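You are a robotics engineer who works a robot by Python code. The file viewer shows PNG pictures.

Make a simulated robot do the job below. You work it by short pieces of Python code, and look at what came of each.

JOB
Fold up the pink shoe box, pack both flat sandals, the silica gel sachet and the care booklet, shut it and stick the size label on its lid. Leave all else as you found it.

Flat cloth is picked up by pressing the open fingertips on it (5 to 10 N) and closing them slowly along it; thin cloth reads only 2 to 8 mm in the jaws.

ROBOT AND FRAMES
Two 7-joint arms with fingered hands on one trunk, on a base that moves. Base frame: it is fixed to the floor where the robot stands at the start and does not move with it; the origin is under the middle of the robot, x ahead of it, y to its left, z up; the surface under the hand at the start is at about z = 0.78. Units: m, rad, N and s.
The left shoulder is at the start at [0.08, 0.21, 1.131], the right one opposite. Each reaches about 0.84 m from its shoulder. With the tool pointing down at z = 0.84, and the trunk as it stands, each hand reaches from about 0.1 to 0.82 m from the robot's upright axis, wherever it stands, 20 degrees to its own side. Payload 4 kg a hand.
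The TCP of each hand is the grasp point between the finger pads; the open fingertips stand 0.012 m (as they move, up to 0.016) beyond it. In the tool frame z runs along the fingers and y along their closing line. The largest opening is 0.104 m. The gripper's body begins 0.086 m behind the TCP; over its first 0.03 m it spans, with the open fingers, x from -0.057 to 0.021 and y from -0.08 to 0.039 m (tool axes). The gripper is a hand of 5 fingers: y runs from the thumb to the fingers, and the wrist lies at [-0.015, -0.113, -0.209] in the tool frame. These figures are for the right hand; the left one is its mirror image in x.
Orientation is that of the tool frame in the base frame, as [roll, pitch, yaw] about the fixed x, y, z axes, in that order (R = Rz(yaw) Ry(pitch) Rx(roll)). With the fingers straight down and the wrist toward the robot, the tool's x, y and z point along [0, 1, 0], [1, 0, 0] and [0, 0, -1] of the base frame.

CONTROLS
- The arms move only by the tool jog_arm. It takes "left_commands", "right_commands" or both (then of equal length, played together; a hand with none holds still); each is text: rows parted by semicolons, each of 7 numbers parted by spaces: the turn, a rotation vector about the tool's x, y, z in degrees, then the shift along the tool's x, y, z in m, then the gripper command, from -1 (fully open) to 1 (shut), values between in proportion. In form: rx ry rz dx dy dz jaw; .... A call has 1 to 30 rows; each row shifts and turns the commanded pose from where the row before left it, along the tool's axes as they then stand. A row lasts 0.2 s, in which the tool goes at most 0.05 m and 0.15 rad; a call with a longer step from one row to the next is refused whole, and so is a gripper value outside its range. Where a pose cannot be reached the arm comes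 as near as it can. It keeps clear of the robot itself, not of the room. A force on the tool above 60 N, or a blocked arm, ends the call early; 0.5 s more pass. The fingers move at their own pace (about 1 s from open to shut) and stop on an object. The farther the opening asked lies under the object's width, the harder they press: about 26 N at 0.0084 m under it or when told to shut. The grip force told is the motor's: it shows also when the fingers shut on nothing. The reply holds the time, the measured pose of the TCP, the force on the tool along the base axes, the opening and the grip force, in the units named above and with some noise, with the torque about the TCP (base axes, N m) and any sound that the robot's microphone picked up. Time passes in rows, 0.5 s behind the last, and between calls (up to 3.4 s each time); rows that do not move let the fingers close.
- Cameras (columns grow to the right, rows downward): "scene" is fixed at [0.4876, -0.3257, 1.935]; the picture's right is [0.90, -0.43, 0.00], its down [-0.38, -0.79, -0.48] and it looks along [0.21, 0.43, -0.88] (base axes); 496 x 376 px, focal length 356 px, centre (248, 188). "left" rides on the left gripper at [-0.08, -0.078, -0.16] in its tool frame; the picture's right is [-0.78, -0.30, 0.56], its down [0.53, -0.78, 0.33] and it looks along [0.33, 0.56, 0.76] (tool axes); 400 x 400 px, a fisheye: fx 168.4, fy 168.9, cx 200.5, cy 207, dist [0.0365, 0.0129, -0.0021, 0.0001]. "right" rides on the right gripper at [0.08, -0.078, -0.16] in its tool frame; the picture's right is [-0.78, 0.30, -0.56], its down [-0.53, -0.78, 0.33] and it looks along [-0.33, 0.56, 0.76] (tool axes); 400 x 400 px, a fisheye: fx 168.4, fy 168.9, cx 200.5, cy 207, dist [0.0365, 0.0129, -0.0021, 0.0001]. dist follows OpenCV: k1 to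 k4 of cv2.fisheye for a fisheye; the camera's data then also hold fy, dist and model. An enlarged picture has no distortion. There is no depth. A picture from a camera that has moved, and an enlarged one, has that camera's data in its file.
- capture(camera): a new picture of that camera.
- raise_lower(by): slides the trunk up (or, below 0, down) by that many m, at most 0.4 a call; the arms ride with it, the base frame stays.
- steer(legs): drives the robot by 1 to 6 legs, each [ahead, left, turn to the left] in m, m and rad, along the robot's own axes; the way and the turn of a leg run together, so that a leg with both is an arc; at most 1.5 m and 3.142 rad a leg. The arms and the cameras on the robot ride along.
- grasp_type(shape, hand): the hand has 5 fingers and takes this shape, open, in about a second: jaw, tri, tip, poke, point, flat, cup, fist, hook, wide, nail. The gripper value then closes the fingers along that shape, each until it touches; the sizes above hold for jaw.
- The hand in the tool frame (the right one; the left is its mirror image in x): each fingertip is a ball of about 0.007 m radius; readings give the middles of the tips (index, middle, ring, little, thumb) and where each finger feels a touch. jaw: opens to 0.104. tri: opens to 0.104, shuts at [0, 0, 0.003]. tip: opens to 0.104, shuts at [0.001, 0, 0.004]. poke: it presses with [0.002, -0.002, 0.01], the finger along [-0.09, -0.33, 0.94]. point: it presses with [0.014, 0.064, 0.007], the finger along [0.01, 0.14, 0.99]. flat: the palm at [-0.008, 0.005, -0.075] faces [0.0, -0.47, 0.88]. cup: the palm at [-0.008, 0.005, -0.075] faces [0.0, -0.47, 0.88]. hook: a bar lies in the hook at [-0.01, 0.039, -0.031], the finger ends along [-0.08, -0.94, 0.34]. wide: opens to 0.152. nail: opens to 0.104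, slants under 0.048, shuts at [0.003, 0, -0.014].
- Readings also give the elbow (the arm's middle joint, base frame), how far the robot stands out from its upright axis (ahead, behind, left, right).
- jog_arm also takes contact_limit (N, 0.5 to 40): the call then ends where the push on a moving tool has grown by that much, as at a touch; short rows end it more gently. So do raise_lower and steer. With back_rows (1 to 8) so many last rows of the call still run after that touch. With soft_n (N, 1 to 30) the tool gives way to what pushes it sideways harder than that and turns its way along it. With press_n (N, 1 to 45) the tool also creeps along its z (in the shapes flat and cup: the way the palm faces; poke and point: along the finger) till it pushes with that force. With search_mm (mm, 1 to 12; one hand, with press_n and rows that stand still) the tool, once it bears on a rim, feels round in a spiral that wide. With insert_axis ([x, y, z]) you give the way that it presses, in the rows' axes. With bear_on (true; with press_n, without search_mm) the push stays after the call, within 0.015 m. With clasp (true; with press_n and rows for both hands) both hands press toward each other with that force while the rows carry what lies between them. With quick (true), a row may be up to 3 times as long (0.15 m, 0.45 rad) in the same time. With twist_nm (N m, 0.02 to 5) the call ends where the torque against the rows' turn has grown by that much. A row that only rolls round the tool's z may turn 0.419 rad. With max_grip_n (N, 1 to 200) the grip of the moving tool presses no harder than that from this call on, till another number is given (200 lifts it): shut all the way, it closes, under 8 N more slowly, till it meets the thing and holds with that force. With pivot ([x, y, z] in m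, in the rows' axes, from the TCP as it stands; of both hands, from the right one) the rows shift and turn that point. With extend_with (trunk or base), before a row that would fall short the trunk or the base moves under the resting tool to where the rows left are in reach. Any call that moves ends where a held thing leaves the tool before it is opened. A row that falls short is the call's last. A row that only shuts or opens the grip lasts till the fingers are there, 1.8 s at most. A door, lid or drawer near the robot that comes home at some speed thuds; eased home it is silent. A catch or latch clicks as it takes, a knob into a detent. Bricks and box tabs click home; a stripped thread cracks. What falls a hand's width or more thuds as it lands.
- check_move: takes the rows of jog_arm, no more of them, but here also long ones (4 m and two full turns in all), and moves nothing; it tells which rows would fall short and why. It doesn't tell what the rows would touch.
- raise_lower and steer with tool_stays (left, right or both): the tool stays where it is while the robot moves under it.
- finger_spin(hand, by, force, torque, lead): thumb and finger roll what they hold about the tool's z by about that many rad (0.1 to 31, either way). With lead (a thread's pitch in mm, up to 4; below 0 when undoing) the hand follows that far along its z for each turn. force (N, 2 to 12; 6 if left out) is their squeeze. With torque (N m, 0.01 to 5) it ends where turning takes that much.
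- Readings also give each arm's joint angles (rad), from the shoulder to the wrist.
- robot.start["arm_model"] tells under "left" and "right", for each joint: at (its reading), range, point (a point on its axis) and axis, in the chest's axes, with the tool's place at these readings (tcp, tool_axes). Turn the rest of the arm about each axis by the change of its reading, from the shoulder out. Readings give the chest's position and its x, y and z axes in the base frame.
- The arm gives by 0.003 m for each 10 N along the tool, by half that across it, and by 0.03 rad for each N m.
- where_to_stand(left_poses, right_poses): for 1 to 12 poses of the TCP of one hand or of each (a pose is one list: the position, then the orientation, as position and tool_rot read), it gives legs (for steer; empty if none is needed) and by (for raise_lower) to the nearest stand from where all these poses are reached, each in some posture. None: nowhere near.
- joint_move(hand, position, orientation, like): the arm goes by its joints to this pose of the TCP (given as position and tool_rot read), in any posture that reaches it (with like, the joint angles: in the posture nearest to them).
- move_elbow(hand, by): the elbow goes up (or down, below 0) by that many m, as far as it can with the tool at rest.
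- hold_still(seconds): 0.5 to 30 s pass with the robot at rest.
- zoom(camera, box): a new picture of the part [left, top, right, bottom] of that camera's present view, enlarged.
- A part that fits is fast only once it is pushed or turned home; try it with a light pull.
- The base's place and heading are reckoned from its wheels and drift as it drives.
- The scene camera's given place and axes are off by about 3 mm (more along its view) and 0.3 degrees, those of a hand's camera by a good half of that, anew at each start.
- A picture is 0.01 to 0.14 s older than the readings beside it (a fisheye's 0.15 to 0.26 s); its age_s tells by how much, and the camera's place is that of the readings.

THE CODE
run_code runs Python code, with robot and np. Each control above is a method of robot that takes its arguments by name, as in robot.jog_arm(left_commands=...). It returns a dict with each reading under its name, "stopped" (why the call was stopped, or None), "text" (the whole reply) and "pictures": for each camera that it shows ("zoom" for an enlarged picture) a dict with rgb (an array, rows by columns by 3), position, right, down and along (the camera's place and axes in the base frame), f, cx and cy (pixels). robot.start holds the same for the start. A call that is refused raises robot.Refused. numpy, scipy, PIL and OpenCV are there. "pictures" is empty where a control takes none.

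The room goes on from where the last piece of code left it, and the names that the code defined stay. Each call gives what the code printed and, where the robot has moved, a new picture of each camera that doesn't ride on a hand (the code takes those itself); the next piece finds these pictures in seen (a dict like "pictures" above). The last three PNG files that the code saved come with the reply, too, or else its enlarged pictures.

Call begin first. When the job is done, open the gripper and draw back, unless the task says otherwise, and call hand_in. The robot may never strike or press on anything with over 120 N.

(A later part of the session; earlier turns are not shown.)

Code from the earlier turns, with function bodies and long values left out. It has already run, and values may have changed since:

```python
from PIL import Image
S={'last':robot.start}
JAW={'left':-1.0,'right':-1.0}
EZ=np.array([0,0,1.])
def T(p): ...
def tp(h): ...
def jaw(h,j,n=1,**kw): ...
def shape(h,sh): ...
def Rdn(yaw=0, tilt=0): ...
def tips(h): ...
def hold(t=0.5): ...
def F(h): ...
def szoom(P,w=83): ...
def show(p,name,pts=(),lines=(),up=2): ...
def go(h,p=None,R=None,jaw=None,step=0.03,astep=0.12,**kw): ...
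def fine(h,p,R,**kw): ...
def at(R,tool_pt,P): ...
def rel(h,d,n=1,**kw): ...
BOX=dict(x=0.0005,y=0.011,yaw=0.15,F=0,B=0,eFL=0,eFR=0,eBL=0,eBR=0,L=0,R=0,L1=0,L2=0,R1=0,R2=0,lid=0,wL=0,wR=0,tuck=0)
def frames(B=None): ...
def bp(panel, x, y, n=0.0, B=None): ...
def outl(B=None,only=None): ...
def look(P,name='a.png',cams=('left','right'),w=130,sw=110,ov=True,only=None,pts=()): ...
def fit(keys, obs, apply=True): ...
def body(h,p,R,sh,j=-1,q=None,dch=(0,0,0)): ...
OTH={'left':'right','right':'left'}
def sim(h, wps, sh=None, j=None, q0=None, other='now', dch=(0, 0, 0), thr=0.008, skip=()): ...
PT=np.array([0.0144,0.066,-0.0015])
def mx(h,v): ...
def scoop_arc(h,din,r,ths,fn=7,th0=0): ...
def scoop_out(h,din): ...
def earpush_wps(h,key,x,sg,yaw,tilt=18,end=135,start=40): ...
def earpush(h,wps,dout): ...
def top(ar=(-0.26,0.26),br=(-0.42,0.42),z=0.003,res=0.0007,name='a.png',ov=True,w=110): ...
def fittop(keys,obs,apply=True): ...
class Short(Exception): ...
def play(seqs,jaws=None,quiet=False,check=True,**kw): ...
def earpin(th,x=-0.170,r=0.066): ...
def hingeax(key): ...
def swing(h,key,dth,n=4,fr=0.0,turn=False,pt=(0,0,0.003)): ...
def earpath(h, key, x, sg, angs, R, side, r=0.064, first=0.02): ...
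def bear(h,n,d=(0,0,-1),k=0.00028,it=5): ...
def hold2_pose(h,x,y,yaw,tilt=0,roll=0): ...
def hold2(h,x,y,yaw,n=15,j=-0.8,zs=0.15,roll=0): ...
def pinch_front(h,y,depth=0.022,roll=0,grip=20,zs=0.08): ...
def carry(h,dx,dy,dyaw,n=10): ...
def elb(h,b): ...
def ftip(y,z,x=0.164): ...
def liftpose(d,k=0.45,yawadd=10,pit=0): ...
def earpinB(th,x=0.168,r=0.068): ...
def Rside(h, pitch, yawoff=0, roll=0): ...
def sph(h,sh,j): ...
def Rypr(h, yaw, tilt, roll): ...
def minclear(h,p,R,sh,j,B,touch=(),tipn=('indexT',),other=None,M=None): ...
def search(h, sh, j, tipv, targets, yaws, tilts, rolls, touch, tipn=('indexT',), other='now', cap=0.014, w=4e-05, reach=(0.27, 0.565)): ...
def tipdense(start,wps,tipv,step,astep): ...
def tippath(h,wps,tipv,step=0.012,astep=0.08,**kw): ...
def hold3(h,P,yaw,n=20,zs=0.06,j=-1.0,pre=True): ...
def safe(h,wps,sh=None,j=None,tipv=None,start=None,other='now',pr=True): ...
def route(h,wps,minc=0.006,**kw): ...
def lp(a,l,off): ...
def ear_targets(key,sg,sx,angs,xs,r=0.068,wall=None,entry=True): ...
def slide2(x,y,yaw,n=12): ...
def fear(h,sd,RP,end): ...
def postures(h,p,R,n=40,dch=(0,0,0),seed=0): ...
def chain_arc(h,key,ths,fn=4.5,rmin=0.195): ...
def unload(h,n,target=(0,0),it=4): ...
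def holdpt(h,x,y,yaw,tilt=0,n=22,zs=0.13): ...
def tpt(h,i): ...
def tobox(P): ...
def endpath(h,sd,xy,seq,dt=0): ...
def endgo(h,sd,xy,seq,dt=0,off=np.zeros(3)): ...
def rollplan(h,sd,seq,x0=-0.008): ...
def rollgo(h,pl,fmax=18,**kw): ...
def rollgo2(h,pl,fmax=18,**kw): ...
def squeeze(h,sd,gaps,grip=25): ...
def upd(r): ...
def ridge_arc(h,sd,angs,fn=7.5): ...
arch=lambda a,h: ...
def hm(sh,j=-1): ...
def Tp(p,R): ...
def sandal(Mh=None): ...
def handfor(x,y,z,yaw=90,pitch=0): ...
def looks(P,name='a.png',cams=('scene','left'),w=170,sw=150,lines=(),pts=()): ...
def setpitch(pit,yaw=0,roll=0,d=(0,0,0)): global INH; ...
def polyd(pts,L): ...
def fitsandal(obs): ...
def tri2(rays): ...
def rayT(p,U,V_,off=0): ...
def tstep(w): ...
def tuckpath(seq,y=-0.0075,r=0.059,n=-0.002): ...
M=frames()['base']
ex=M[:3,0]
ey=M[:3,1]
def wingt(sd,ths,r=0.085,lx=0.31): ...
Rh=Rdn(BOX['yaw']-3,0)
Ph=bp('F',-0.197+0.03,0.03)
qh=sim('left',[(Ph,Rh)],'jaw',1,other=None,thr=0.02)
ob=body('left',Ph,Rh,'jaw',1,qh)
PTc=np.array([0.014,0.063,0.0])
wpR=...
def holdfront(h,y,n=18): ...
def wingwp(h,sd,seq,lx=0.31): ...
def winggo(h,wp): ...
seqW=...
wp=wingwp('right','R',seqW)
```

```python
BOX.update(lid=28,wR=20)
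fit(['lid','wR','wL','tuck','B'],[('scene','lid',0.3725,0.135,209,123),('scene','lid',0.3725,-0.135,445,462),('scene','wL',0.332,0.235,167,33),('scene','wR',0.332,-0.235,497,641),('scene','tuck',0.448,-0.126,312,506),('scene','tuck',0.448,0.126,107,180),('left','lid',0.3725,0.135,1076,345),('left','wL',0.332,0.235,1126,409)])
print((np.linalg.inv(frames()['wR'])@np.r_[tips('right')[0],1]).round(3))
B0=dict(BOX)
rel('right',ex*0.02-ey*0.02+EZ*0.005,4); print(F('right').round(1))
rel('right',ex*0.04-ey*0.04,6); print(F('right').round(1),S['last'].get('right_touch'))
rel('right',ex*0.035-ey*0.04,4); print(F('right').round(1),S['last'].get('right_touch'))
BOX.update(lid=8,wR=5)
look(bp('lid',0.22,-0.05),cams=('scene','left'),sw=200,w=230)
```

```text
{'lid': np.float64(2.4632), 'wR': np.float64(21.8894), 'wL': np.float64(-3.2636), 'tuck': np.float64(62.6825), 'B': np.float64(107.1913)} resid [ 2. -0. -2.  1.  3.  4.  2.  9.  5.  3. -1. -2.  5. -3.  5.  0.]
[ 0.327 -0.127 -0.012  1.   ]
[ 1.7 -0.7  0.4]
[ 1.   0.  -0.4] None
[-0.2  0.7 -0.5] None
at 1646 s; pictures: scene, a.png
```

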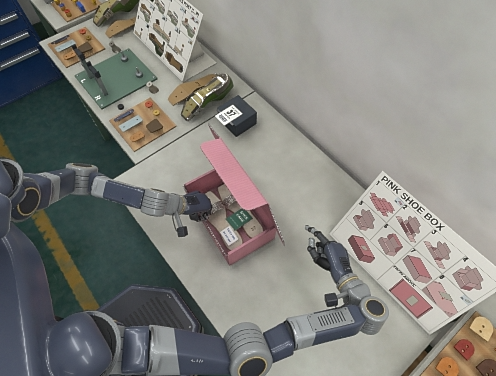

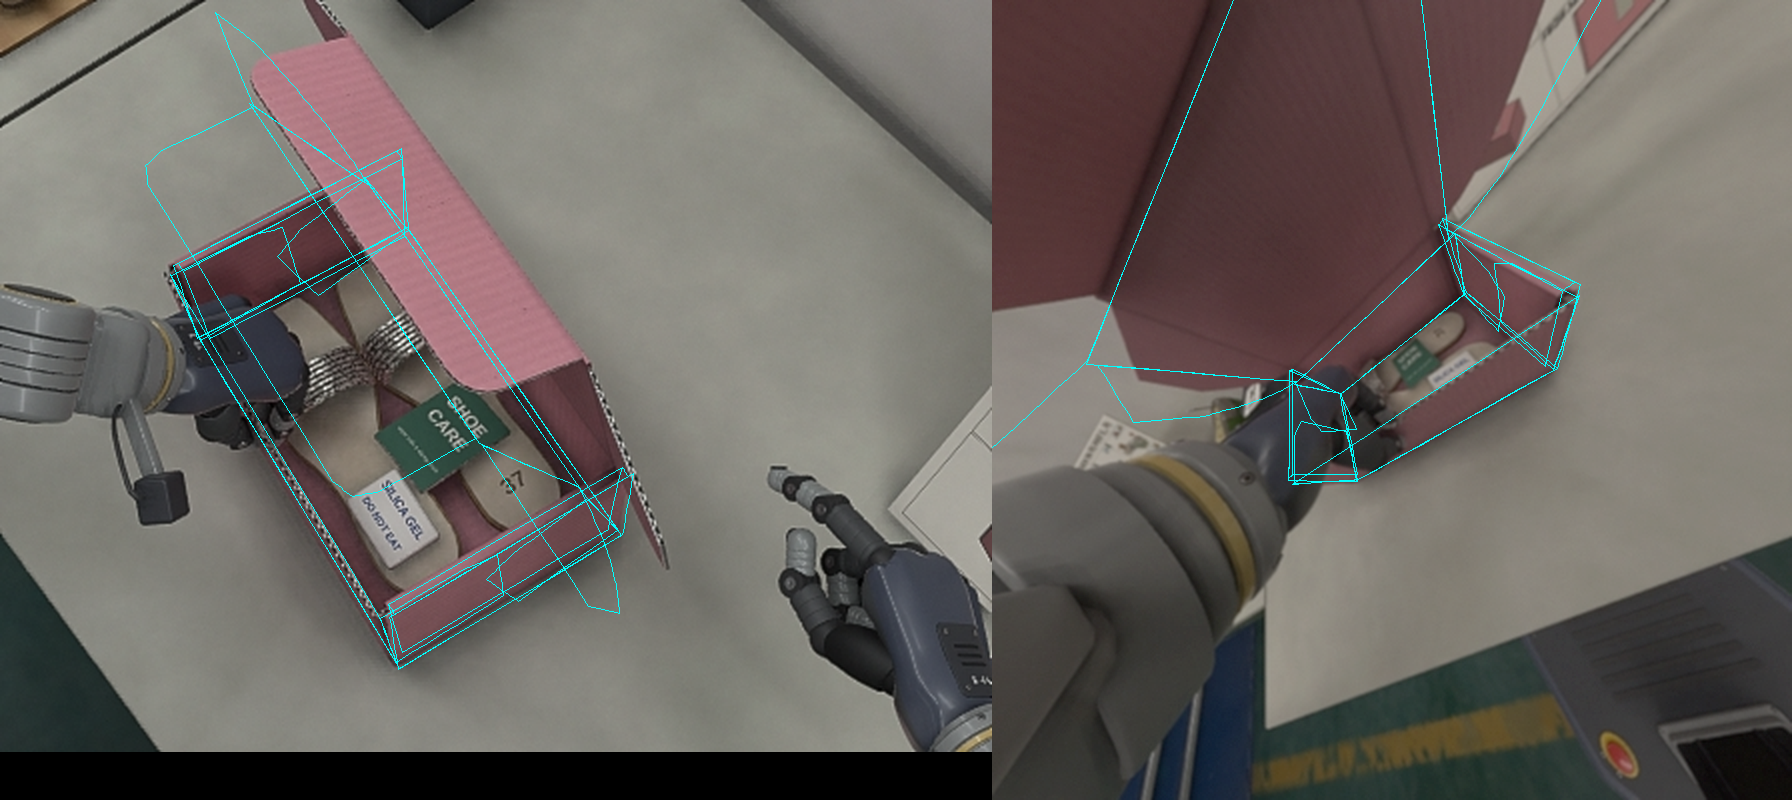

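```python
BOX.update(B=89,lid=8,wR=5,wL=0)
fit(['x','y','yaw','lid','wR','wL','tuck'],[('scene','lid',0.3725,0.135,348,37),('scene','lid',0.3725,-0.135,586,358),('scene','wR',0.332,-0.235,668,567),('scene','tuck',0.448,-0.126,478,390),('scene','tuck',0.448,0.126,252,78),('scene','F',-0.197,0.143,167,272),('scene','F',-0.197,-0.143,382,612),('scene','R',-0.0905,-0.147,398,664),('left','lid',0.3725,0.135,1100,295),('left','wL',0.332,0.235,1138,380)])
look(bp('lid',0.22,-0.05),cams=('scene','right'),sw=200,w=230)
```

```text
{'x': np.float64(0.0192), 'y': np.float64(0.0157), 'yaw': np.float64(-7.2534), 'lid': np.float64(12.9888), 'wR': np.float64(14.074), 'wL': np.float64(1.0485), 'tuck': np.float64(57.6366)} resid [  2.  -1.   5.   9.  -7. -17.  -4.   6.  -1.  -7.   4.   3.   0.   5.   3.   5.   2.   2.   2.   0.]
at 1646 s; pictures: a.png
```

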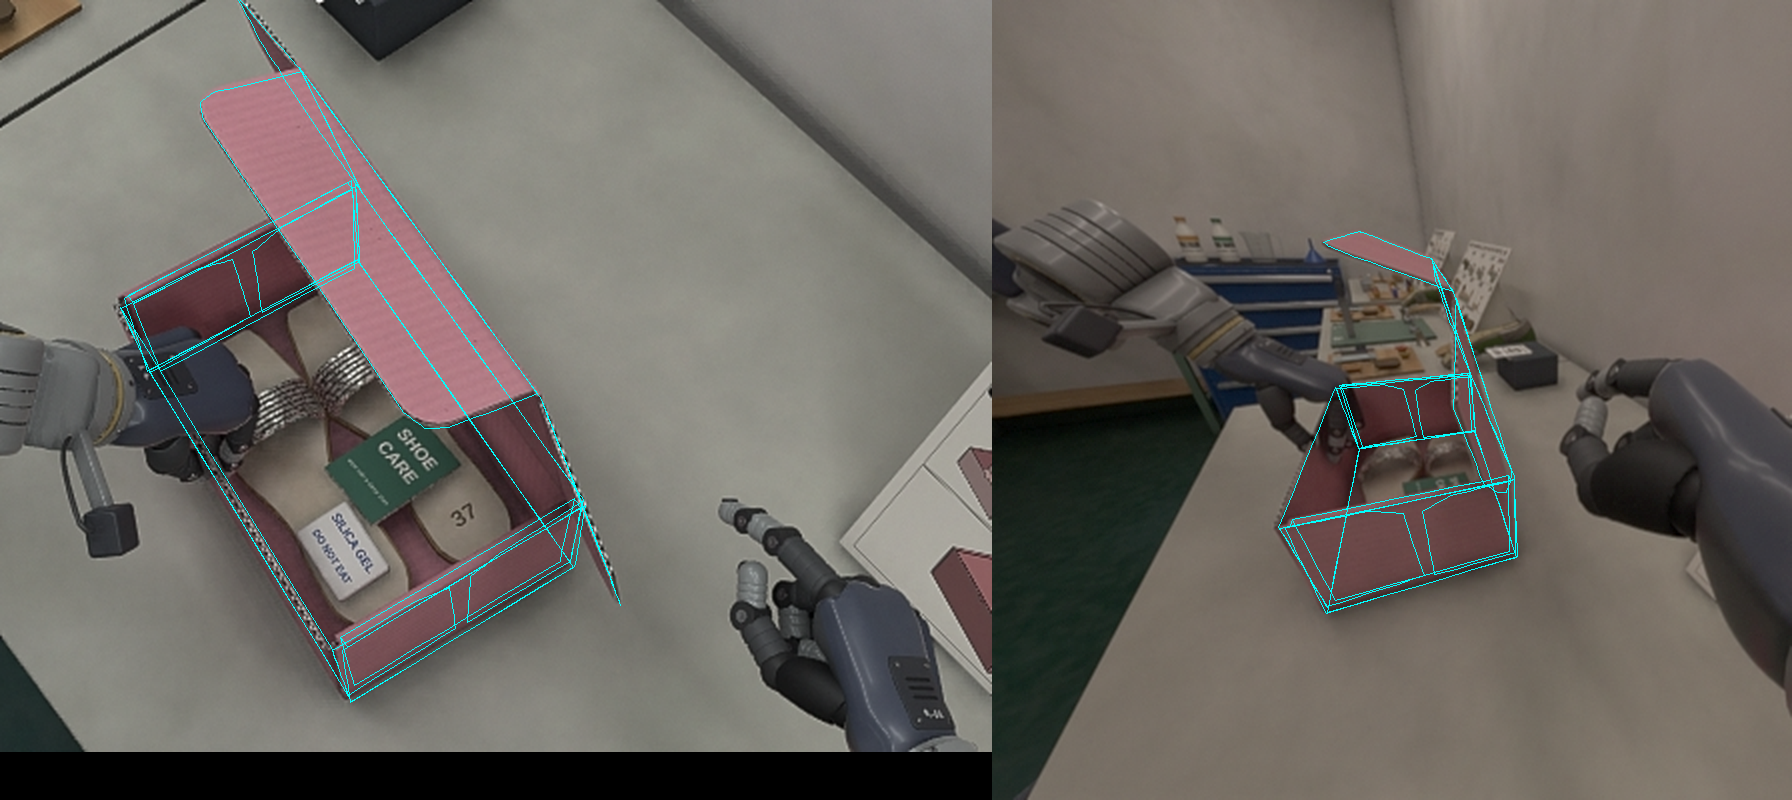

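```python
def wt(sd,seq):
    sg=1 if sd=='L' else -1; out=[]
    for th,lam,r,lx,n in seq:
        ch={'w'+sd:th,'lid':lam}; B=dict(BOX); B.update(ch); out.append((bp('w'+sd,lx,sg*(0.135+r),n,B),ch))
    return out
seqA=[(10,0,0.068,0.257,-0.016),(20,7,0.068,0.257,-0.009),(35,12,0.068,0.257,-0.009),(50,12,0.068,0.257,-0.009),(65,8,0.069,0.262,-0.009),(80,3,0.07,0.275,-0.009),(95,0,0.072,0.29,-0.009),(110,-3,0.072,0.295,-0.009),(128,-7,0.072,0.295,-0.009)]
wpR=search('right','point',-1,PTc,wt('R',seqA),[30,40,55,70,85],[0,15,30,45],[0,20,40],('wR',))
q=sim('right',wpR,'point',-1,thr=0.012)
# lid nudge: fingertip on the lid's inner face near the right edge
tg=[]
for lam in (13,0,-14):
    B=dict(BOX);B.update(lid=lam,wR=14); tg.append((bp('lid',0.30,-0.115,0.0095,B),dict(lid=lam,wR=14)))
wpN=search('right','point',-1,PTc,tg,[10,25,40,55,70],[15,30,45,60],[0,20,40,60],('lid',))
q=sim('right',wpN,'point',-1,thr=0.012)
```

```text
{'wR': 10, 'lid': 0} (30, 45, 40) 13 wR/indexM
{'wR': 20, 'lid': 7} (30, 45, 40) 11 wR/indexM
{'wR': 35, 'lid': 12} (30, 45, 40) 16 wR/indexM
{'wR': 50, 'lid': 12} (30, 45, 40) 19 wR/indexM
{'wR': 65, 'lid': 8} (30, 45, 40) 21 wR/indexM
{'wR': 80, 'lid': 3} (30, 45, 40) 22 wR/indexM
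{'wR': 95, 'lid': 0} (30, 45, 40) 22 wR/indexM
{'wR': 110, 'lid': -3} (30, 45, 40) 21 wR/indexM
{'wR': 128, 'lid': -7} (30, 45, 40) 19 wR/indexM
[ 0.061 -0.228  0.118] {'wR': 10, 'lid': 0} q [ 0.7  0.8 -0.5  0.6  1.9 -1.5 -1.4]  ['wR/indexT 9']
[ 0.036 -0.222  0.116] {'wR': 20, 'lid': 7} q [ 0.7  0.7 -0.5  0.7  1.9 -1.5 -1.3]  ['wR/indexT 2']
[ 0.016 -0.213  0.111] {'wR': 35, 'lid': 12} q [ 0.8  0.6 -0.5  0.9  1.8 -1.5 -1.3]  ['wR/indexT 2']
[ 0.003 -0.201  0.108] {'wR': 50, 'lid': 12} q [ 0.8  0.5 -0.5  0.9  1.8 -1.5 -1.3]  ['wR/indexT 2']
[-0.005 -0.187  0.115] {'wR': 65, 'lid': 8} q [ 0.8  0.4 -0.5  1.   1.8 -1.5 -1.2]  ['wR/indexT 1']
[-0.007 -0.17   0.134] {'wR': 80, 'lid': 3} q [ 0.8  0.4 -0.5  1.1  1.8 -1.4 -1.2]  ['wR/indexT 1']
[-0.006 -0.152  0.152] {'wR': 95, 'lid': 0} q [ 0.8  0.4 -0.5  1.2  1.7 -1.4 -1.1]  ['wR/indexT 0']
[ 0.004 -0.134  0.161] {'wR': 110, 'lid': -3} q [ 0.7  0.4 -0.5  1.3  1.7 -1.3 -1.1]  ['wR/indexT -0']
[ 0.022 -0.115  0.164] {'wR': 128, 'lid': -7} q [ 0.7  0.4 -0.5  1.2  1.8 -1.2 -1.1]  ['wR/indexT -0']
{'lid': 13, 'wR': 14} (10, 60, 0) 14 wR/indexT
{'lid': 0, 'wR': 14} (10, 60, 0) 14 wR/indexT
{'lid': -14, 'wR': 14} (10, 60, 0) 14 wR/indexT
[ 0.037 -0.125  0.153] {'lid': 13, 'wR': 14} q [ 1.  -0.2 -0.9  1.7  1.9 -0.3 -2.1]  ['lid/indexT 0']
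[ 0.059 -0.128  0.158] {'lid': 0, 'wR': 14} q [ 1.2 -0.1 -1.2  1.6  2.1 -0.2 -2.2]  ['lid/indexT 1']
[ 0.084 -0.131  0.156] {'lid': -14, 'wR': 14} q [ 0.4  0.1 -0.5  1.5  2.5 -0.1 -2.5]  ['lid/indexT 2']
at 1646 s; pictures: none, as the robot has not moved
```

```python
Rw=Rypr('right',30,45,40)
wpN=[]
for lam,y,n in ((13,-0.135,0.04),(13,-0.128,0.012),(0,-0.128,0.0095),(-15,-0.128,0.0095)):
    B=dict(BOX);B.update(lid=lam,wR=14); wpN.append((at(Rw,PTc,bp('lid',0.30,y,n,B)),Rw,dict(lid=lam,wR=14)))
BOX.update(lid=13,wR=14)
pre=[(tp('right')[0]+[-0.1,-0.02,0],Rw),(wpN[0][0]+[-0.01,-0.10,0],Rw)]
q=sim('right',pre+wpN,'point',-1,thr=0.015)
```

```text
[-0.024 -0.292  0.201]  q [ 1.1  0.7 -0.6  1.1  1.9 -1.6 -1. ]  []
[-0.005 -0.251  0.151]  q [ 1.   0.6 -0.6  1.   1.9 -1.5 -1.2]  ['wR/indexT 3']
[ 0.005 -0.151  0.151] {'lid': 13, 'wR': 14} q [ 0.8  0.4 -0.6  1.2  1.8 -1.3 -1.1]  ['wR/palm -7']
[ 0.033 -0.147  0.156] {'lid': 13, 'wR': 14} q [ 0.7  0.5 -0.6  1.1  1.9 -1.3 -1.1]  ['lid/indexT 1', 'wR/middleP -9']
[ 0.058 -0.15   0.161] {'lid': 0, 'wR': 14} q [ 0.7  0.6 -0.5  1.   1.9 -1.3 -1.1]  ['lid/indexT -0', 'wR/middleP -10']
[ 0.085 -0.154  0.16 ] {'lid': -15, 'wR': 14} q [ 0.6  0.7 -0.5  0.8  1.9 -1.3 -1.2]  ['lid/indexT 1', 'wR/palm -9']
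at 1646 s; pictures: none, as the robot has not moved
```

```python
Rn=Rypr('right',10,5,0); wpN=[]
for lam,gap in ((13,0.03),(13,0.012),(0,0.008),(-16,0.008)):
    B=dict(BOX);B.update(lid=lam); e=bp('tuck',0.453,-0.095,0,B); wpN.append((at(Rn,PTc,e-ex*gap-EZ*0.015),Rn,dict(lid=lam)))
pre=[(tp('right')[0]+[-0.08,-0.02,0.06],Rypr('right',35,15,25)),(wpN[0][0]+[-0.01,-0.08,0.01],Rn)]
q=sim('right',pre+wpN,'point',-1,thr=0.015)
route('right',pre+[wpN[0][:2]])
for w in wpN[1:]:
    tippath('right',[w[:2]],PTc,step=0.008); print(w[2],F('right').round(1),(S['last'].get('right_touch') or [None])[0])
tippath('right',[wpN[2][:2],wpN[0][:2]],PTc,step=0.012)
BOX.update(lid=0)
route('right',[(wpN[0][0]+[0,-0.14,0],Rn),(np.array([0.0,-0.31,0.19]),Rw)])
look(bp('lid',0.22,-0.05),cams=('scene','right'),sw=200,w=230)
```

```text
[-0.004 -0.292  0.261]  q [ 1.1  1.  -0.8  1.3  1.7 -1.5 -0.5]  []
[-0.112 -0.177  0.298]  q [ 1.1  1.4 -1.2  2.3  1.1 -1.5  0.9]  []
[-0.102 -0.097  0.288] {'lid': 13} q [ 0.8  1.6 -1.3  2.2  1.  -1.5  1.2]  []
[-0.084 -0.099  0.288] {'lid': 13} q [ 0.8  1.6 -1.4  2.2  1.  -1.5  1.2]  ['tuck/indexT 3']
[-0.033 -0.106  0.308] {'lid': 0} q [ 0.8  1.6 -1.3  2.   1.1 -1.4  1. ]  ['tuck/indexT -1']
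[ 0.029 -0.114  0.317] {'lid': -16} q [ 0.7  1.6 -1.3  1.7  1.1 -1.4  0.9]  ['tuck/indexT -1']
clear: ['43 wR/indexT', '44 wR/indexT', '21 tuck/indexT']
  !! right off by [-0.0011 -0.0004 -0.0049] 0.005 F [-0.1 -0.4  0.9]
{'lid': 13} [ 0.5 -0.8 -0.6] None
{'lid': 0} [-0.8 -0.5  0.3] [0.012, 0.0664, -0.0126]
{'lid': -16} [-1.5 -0.2 -0.2] [0.0105, 0.0674, -0.0149]
clear: ['69 tuck/indexM', '50 wR/indexT']
at 1661 s; pictures: scene, a.png
```

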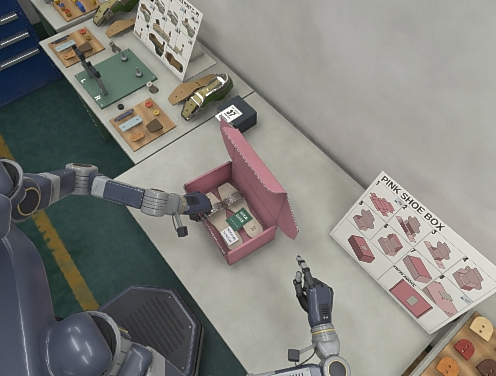

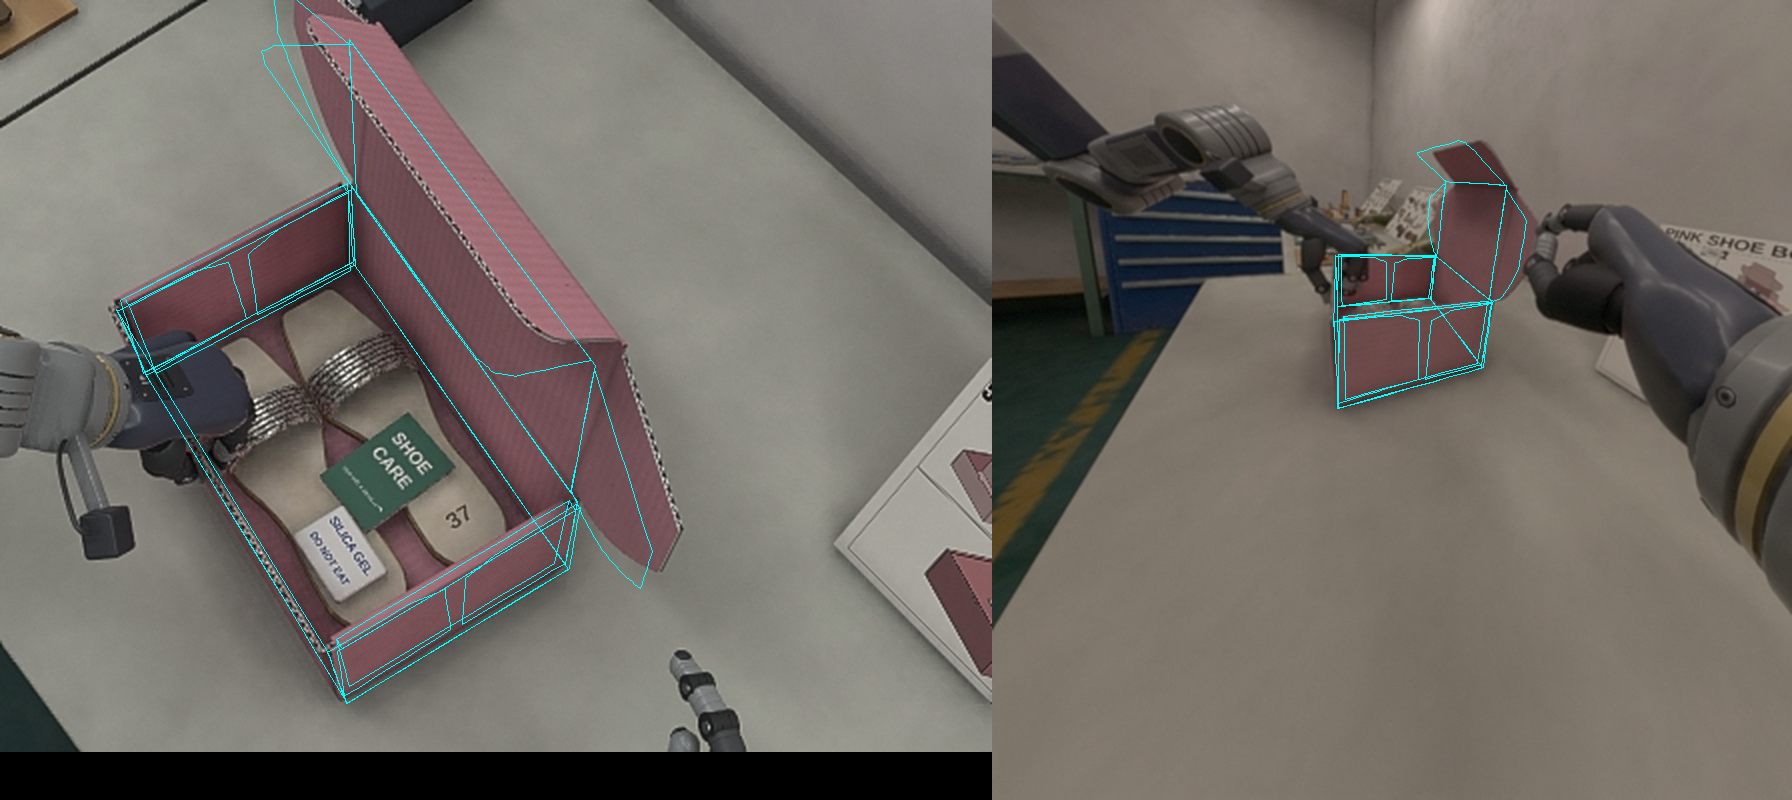

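```python
BOX.update(lid=-7,wR=14)
def wp_of(h,sd,seq,R): return [(at(R,mx(h,PTc),P),R,ch) for P,ch in wt(sd,seq)]
wp0=wp_of('right','R',[(14,-7,0.13,0.257,-0.03),(14,-7,0.068,0.257,-0.022)],Rw)
route('right',[w[:2] for w in wp0],minc=0.004)
winggo('right',wp_of('right','R',[(16,-3,0.068,0.257,-0.009),(22,5,0.068,0.257,-0.009),(32,10,0.068,0.257,-0.009),(42,12,0.068,0.257,-0.009)],Rw))
look(bp('lid',0.22,-0.05),cams=('scene','right'),sw=200,w=200)
```

```text
clear: ['34 wR/indexT', '14 wR/indexT']
{'wR': 16, 'lid': -3} [ 0.7 -0.9  0.5] [-1.1 -0.4 12.2] [0.0194, 0.0603, 0.0009]
{'wR': 22, 'lid': 5} [ 1.1  0.  -0.1] [-0.7 -0.6 11.5] [0.0194, 0.0614, 0.0013]
{'wR': 32, 'lid': 10} [ 1.1 -1.6  2. ] [ 0.   0.8 13.1] [0.0177, 0.0599, 0.0025]
{'wR': 42, 'lid': 12} [ 1.4 -1.4  1.8] [-0.5 -0.7 11.7] [0.0182, 0.0598, 0.0032]
at 1667 s; pictures: scene, a.png
```

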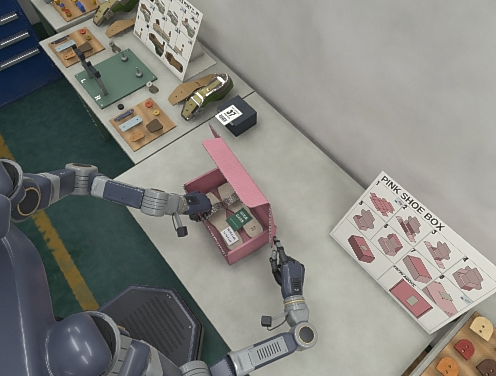

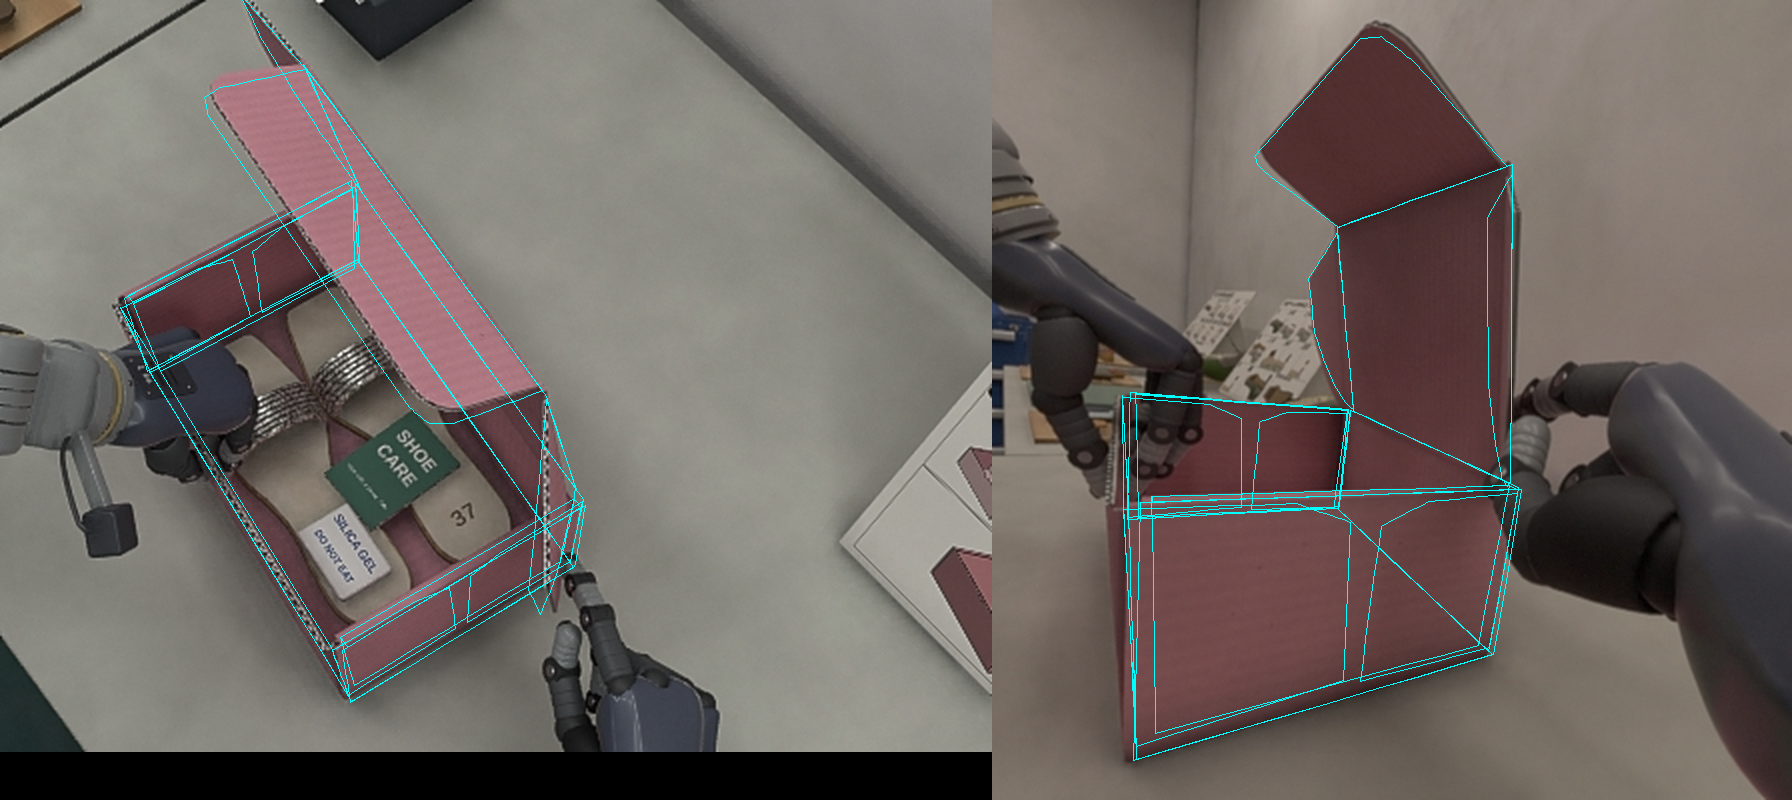

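```python
print(bear('left',17))
winggo('right',wp_of('right','R',[(54,10,0.068,0.257,-0.009),(66,6,0.069,0.26,-0.009),(78,2,0.07,0.268,-0.009),(90,-1,0.07,0.277,-0.009),(102,-3,0.07,0.285,-0.009)],Rw))
look(bp('lid',0.22,-0.05),cams=('scene','right'),sw=200,w=220)
```

```text
[-2.4 -1.7 17.5]
{'wR': 54, 'lid': 10} [ 0.1 -1.7  0.4] [-1.4 -1.1 16.5] [0.0172, 0.0664, 0.0045]
{'wR': 66, 'lid': 6} [ 0.9 -2.4 -1.2] [-1.9  0.3 15.7] [0.0182, 0.0678, 0.0056]
{'wR': 78, 'lid': 2} [ 0.9 -1.4 -1.2] [-0.5 -0.6 16.7] [0.0184, 0.0662, 0.0064]
{'wR': 90, 'lid': -1} [-0.9 -1.3 -1. ] [-2.  -1.3 16.8] [0.0195, 0.0717, 0.0048]
{'wR': 102, 'lid': -3} [-1.2 -2.1 -0.3] [-1.4 -0.3 15.3] [0.0193, 0.067, 0.0065]
at 1677 s; pictures: scene, a.png
```

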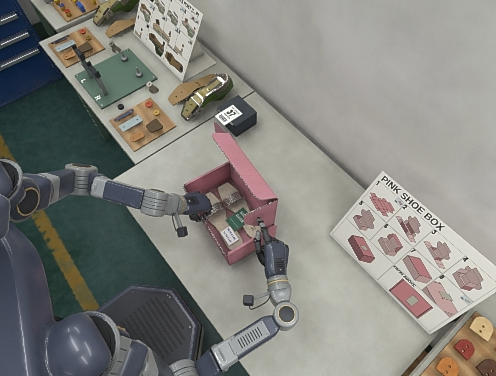

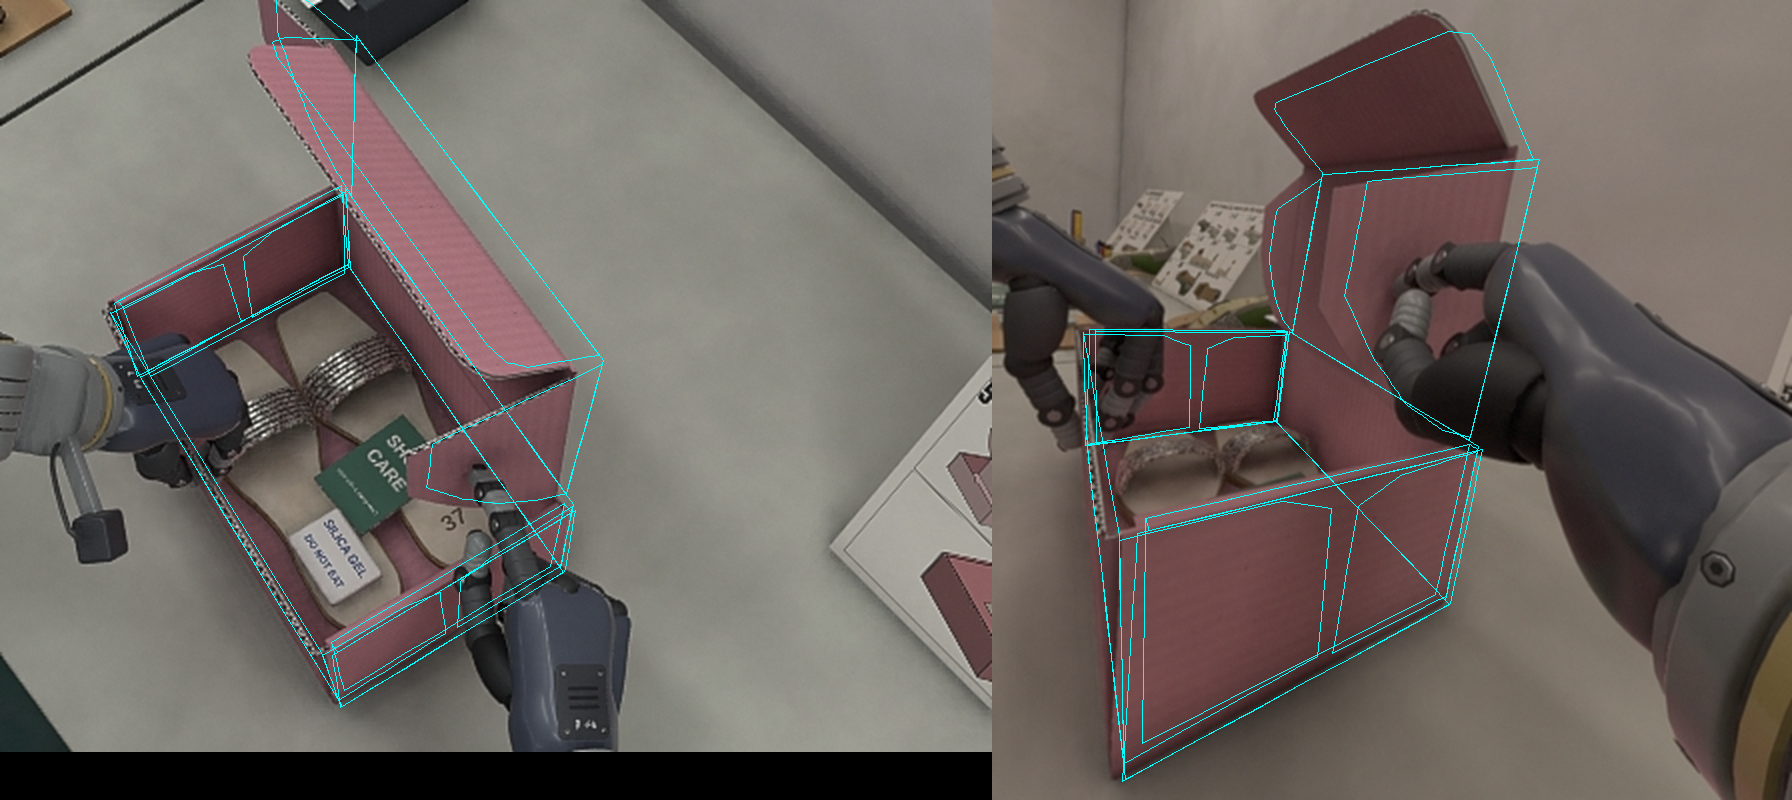

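```python
winggo('right',wp_of('right','R',[(113,0,0.068,0.285,-0.009),(124,-2,0.068,0.285,-0.009),(133,-3,0.068,0.285,-0.009)],Rw))
look(bp('lid',0.22,-0.05),name='b.png',cams=('scene','right'),sw=200,w=220)
winggo('right',wp_of('right','R',[(115,-1,0.068,0.285,-0.009),(98,0,0.068,0.285,-0.009),(85,0,0.068,0.285,-0.02)],Rw))
rel('right',-ey*0.07,3)
BOX.update(wR=100,lid=0)
look(bp('lid',0.22,-0.05),cams=('scene','left'),sw=200,w=230)
```

```text
{'wR': 113, 'lid': 0} [-1.1 -2.6  0.3] [-2.6 -0.2 15.5] [0.0105, 0.0711, 0.0039]
{'wR': 124, 'lid': -2} [-1.6 -1.9  0.6] [-0.5 -2.3 15.7] [0.0109, 0.0677, 0.006]
{'wR': 133, 'lid': -3} [-1.  -2.1  0.4] [ 1.7  0.4 14.6] [0.0098, 0.0688, 0.0045]
{'wR': 115, 'lid': -1} [-0.3 -0.9  0.2] [ 0.3 -0.6 13.2] [0.0096, 0.069, 0.0046]
{'wR': 98, 'lid': 0} [-0.5  0.  -0.3] [ 0.9 -0.4 13.9] [0.0183, 0.0679, 0.0053]
{'wR': 85, 'lid': 0} [ 0.3  0.5 -0.2] [ 0.6 -1.5 13.2] None
at 1684 s; pictures: scene, b.png, a.png
```

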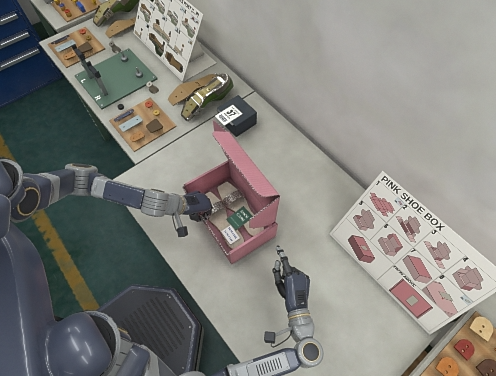

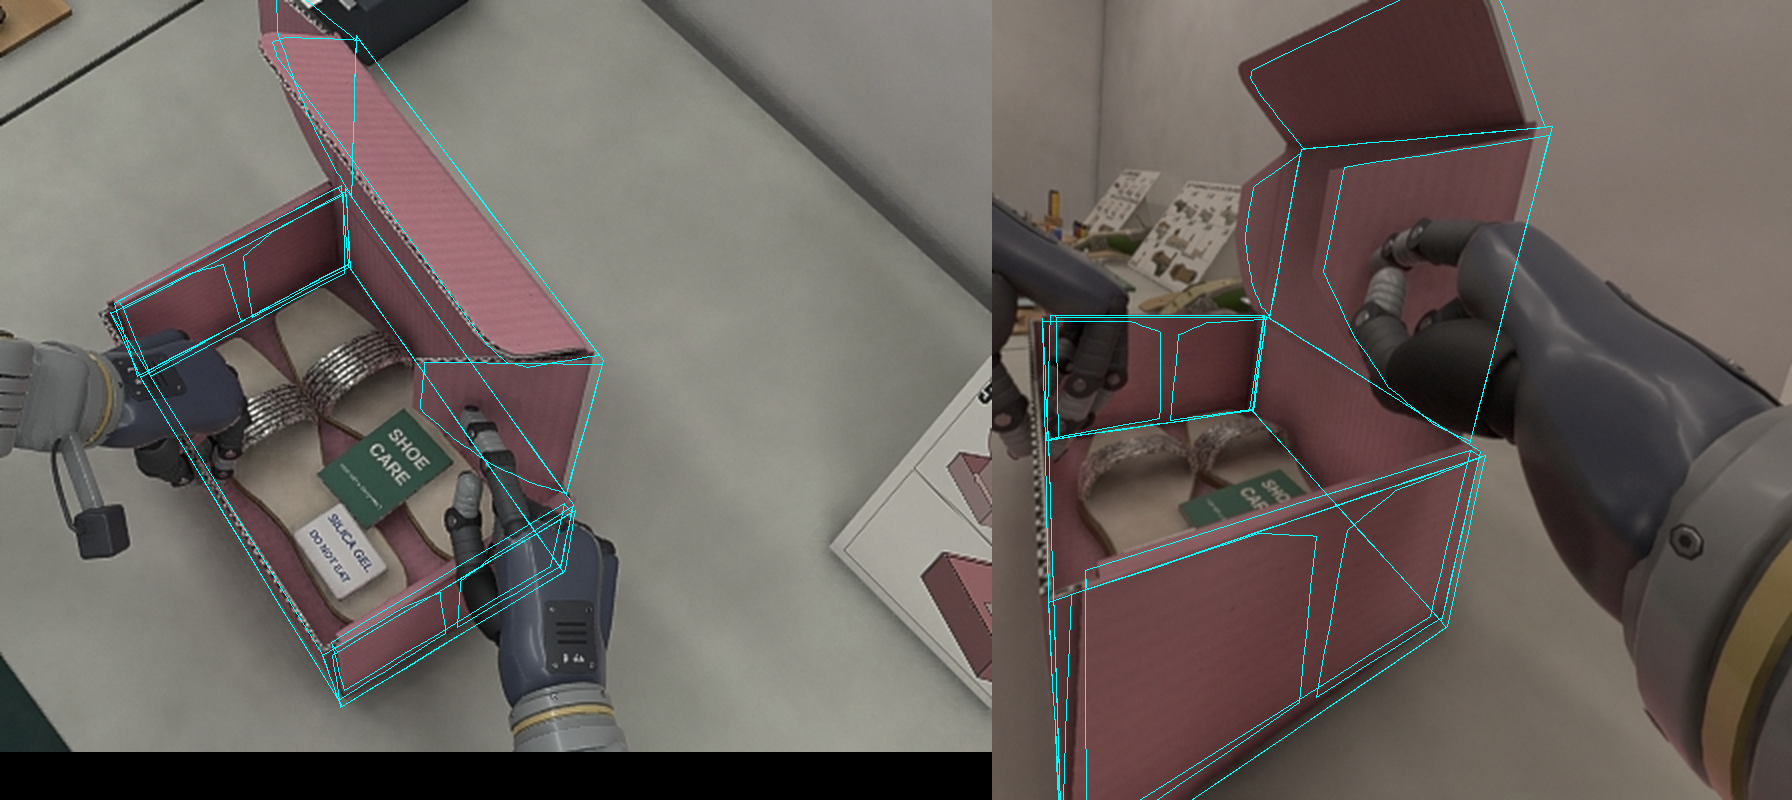

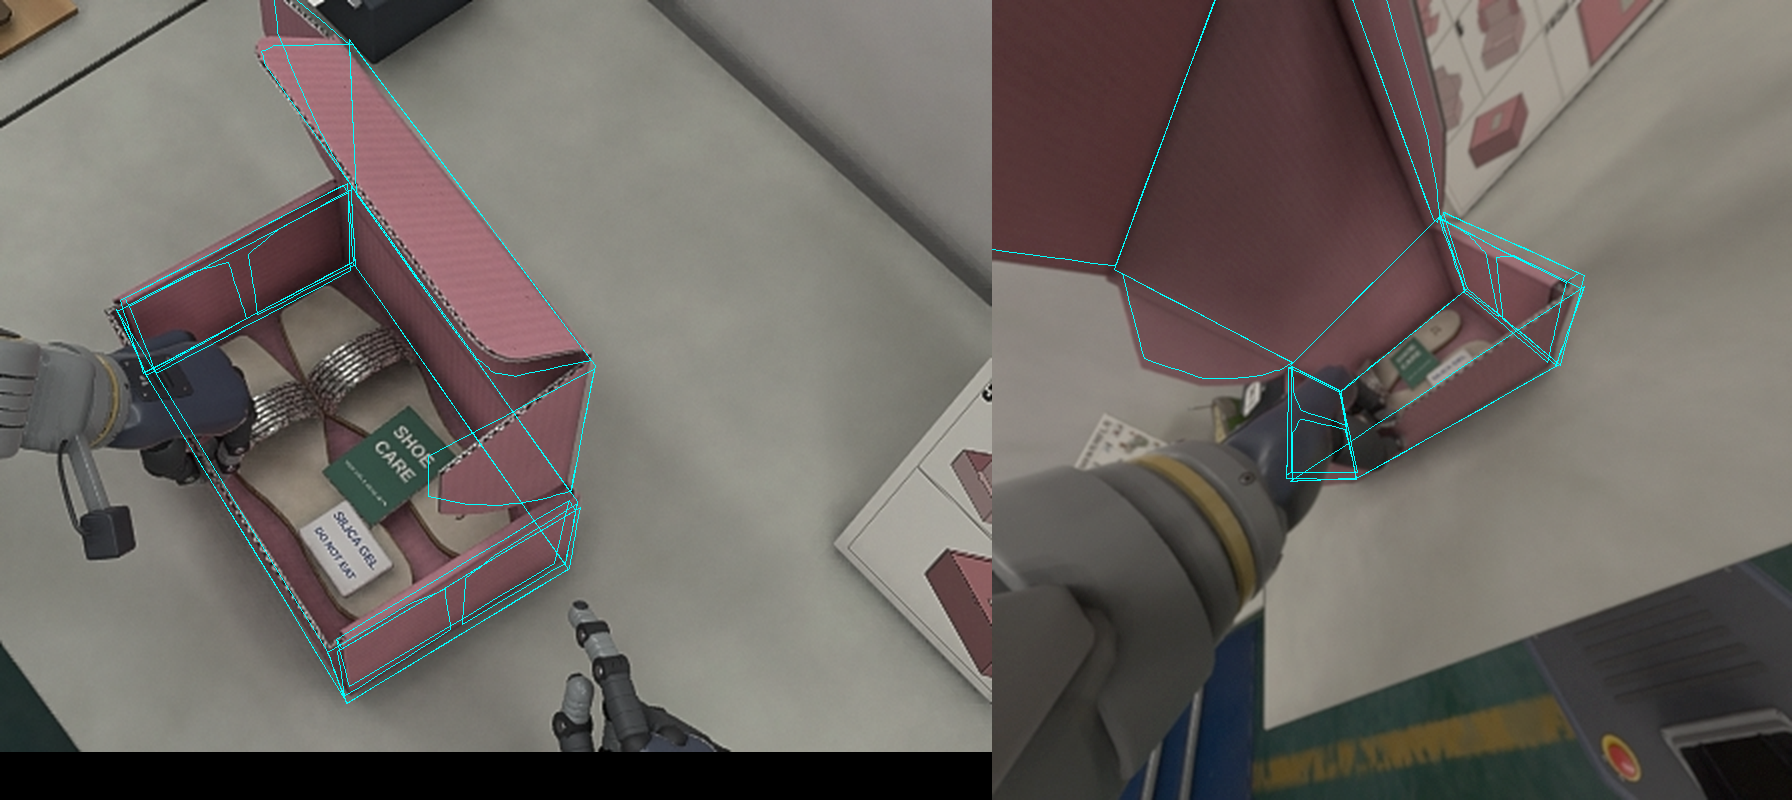

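```python
fit(['x','y','yaw','lid','wR','tuck'],[('scene','lid',0.3725,-0.135,586,358),('scene','wR',0.332,-0.235,441,474),('scene','wR',0.275,-0.235,440,511),('scene','tuck',0.448,-0.126,505,358),('scene','tuck',0.448,0.126,258,45),('scene','F',-0.197,0.143,110,312),('scene','F',-0.197,-0.143,329,648),('scene','R',-0.0905,-0.147,345,698),('scene','R',0.0905,-0.147,567,564),('left','lid',0.3725,0.135,1112,274)])
look(bp('wR',0.27,-0.18),cams=('scene','right'),sw=110,w=160)
```

```text
{'x': np.float64(0.0181), 'y': np.float64(0.0187), 'yaw': np.float64(-6.0878), 'lid': np.float64(-0.0261), 'wR': np.float64(91.332), 'tuck': np.float64(52.034)} resid [ 6. -0. -1. -1. -1.  2. -6. -0.  1. -4.  0. -0. -0.  1.  2.  3.  1. -2. -2.  1.]
at 1684 s; pictures: a.png
```

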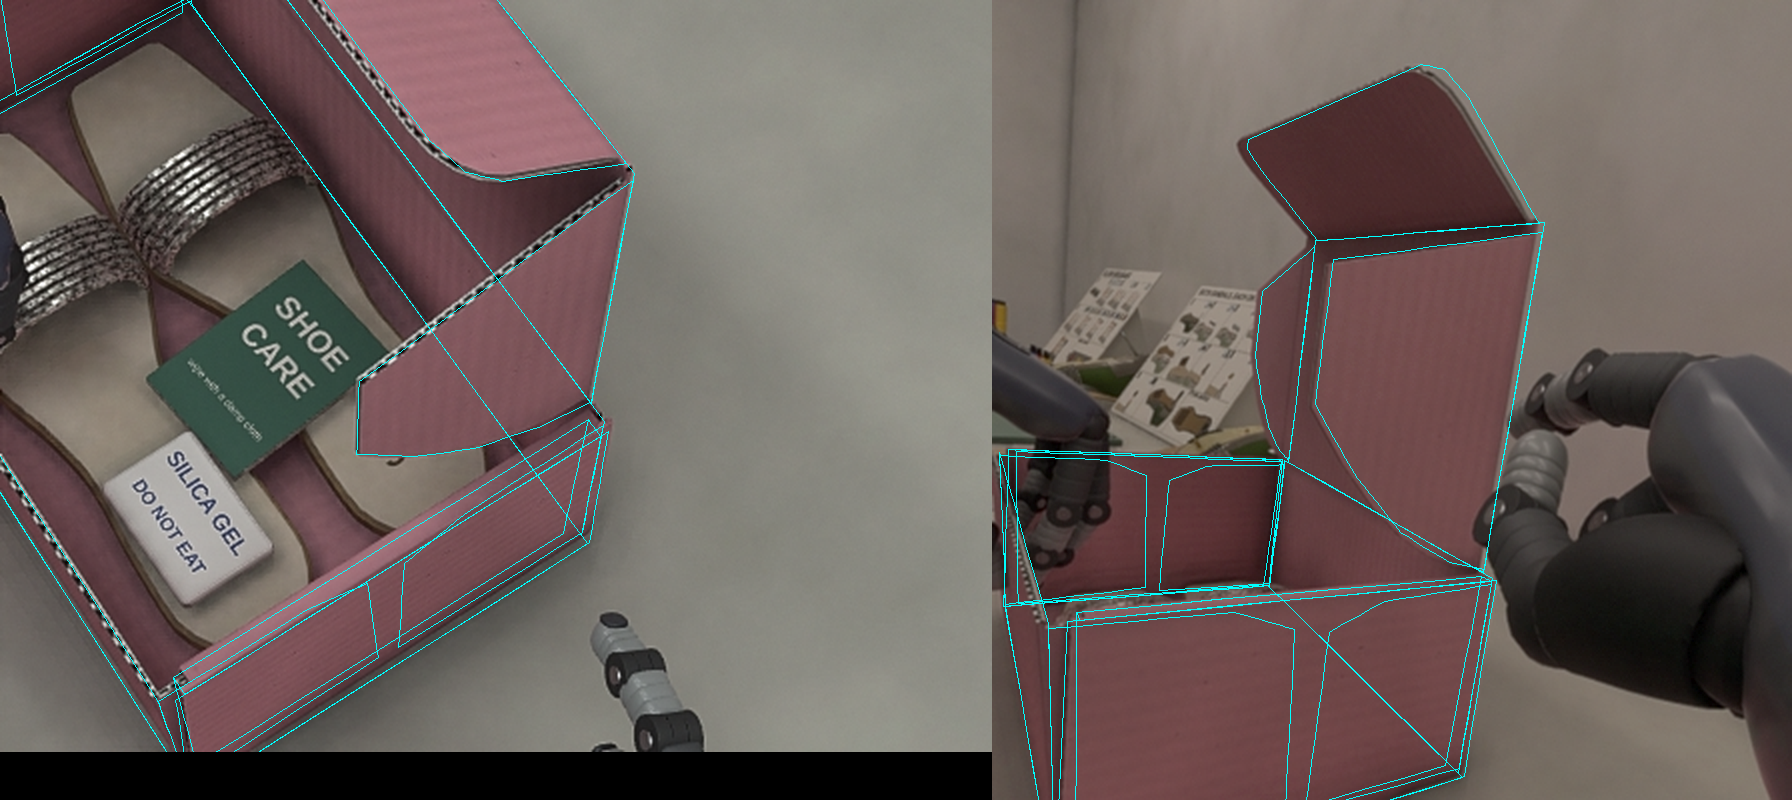

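```python
ims=[]
P=bp('wR',0.30,-0.235)
for k in range(3):
    if k: hold(20)
    p=szoom(P,60); ims.append(np.array(show(p,None,(),outl(only=('wR','tuck'))).resize((660,500))))
Image.fromarray(np.hstack(ims)).save('a.png'); print(F('left').round(1))
```

```text
[ 1.5 -3.4 11.4]
at 1724 s; pictures: scene, a.png
```

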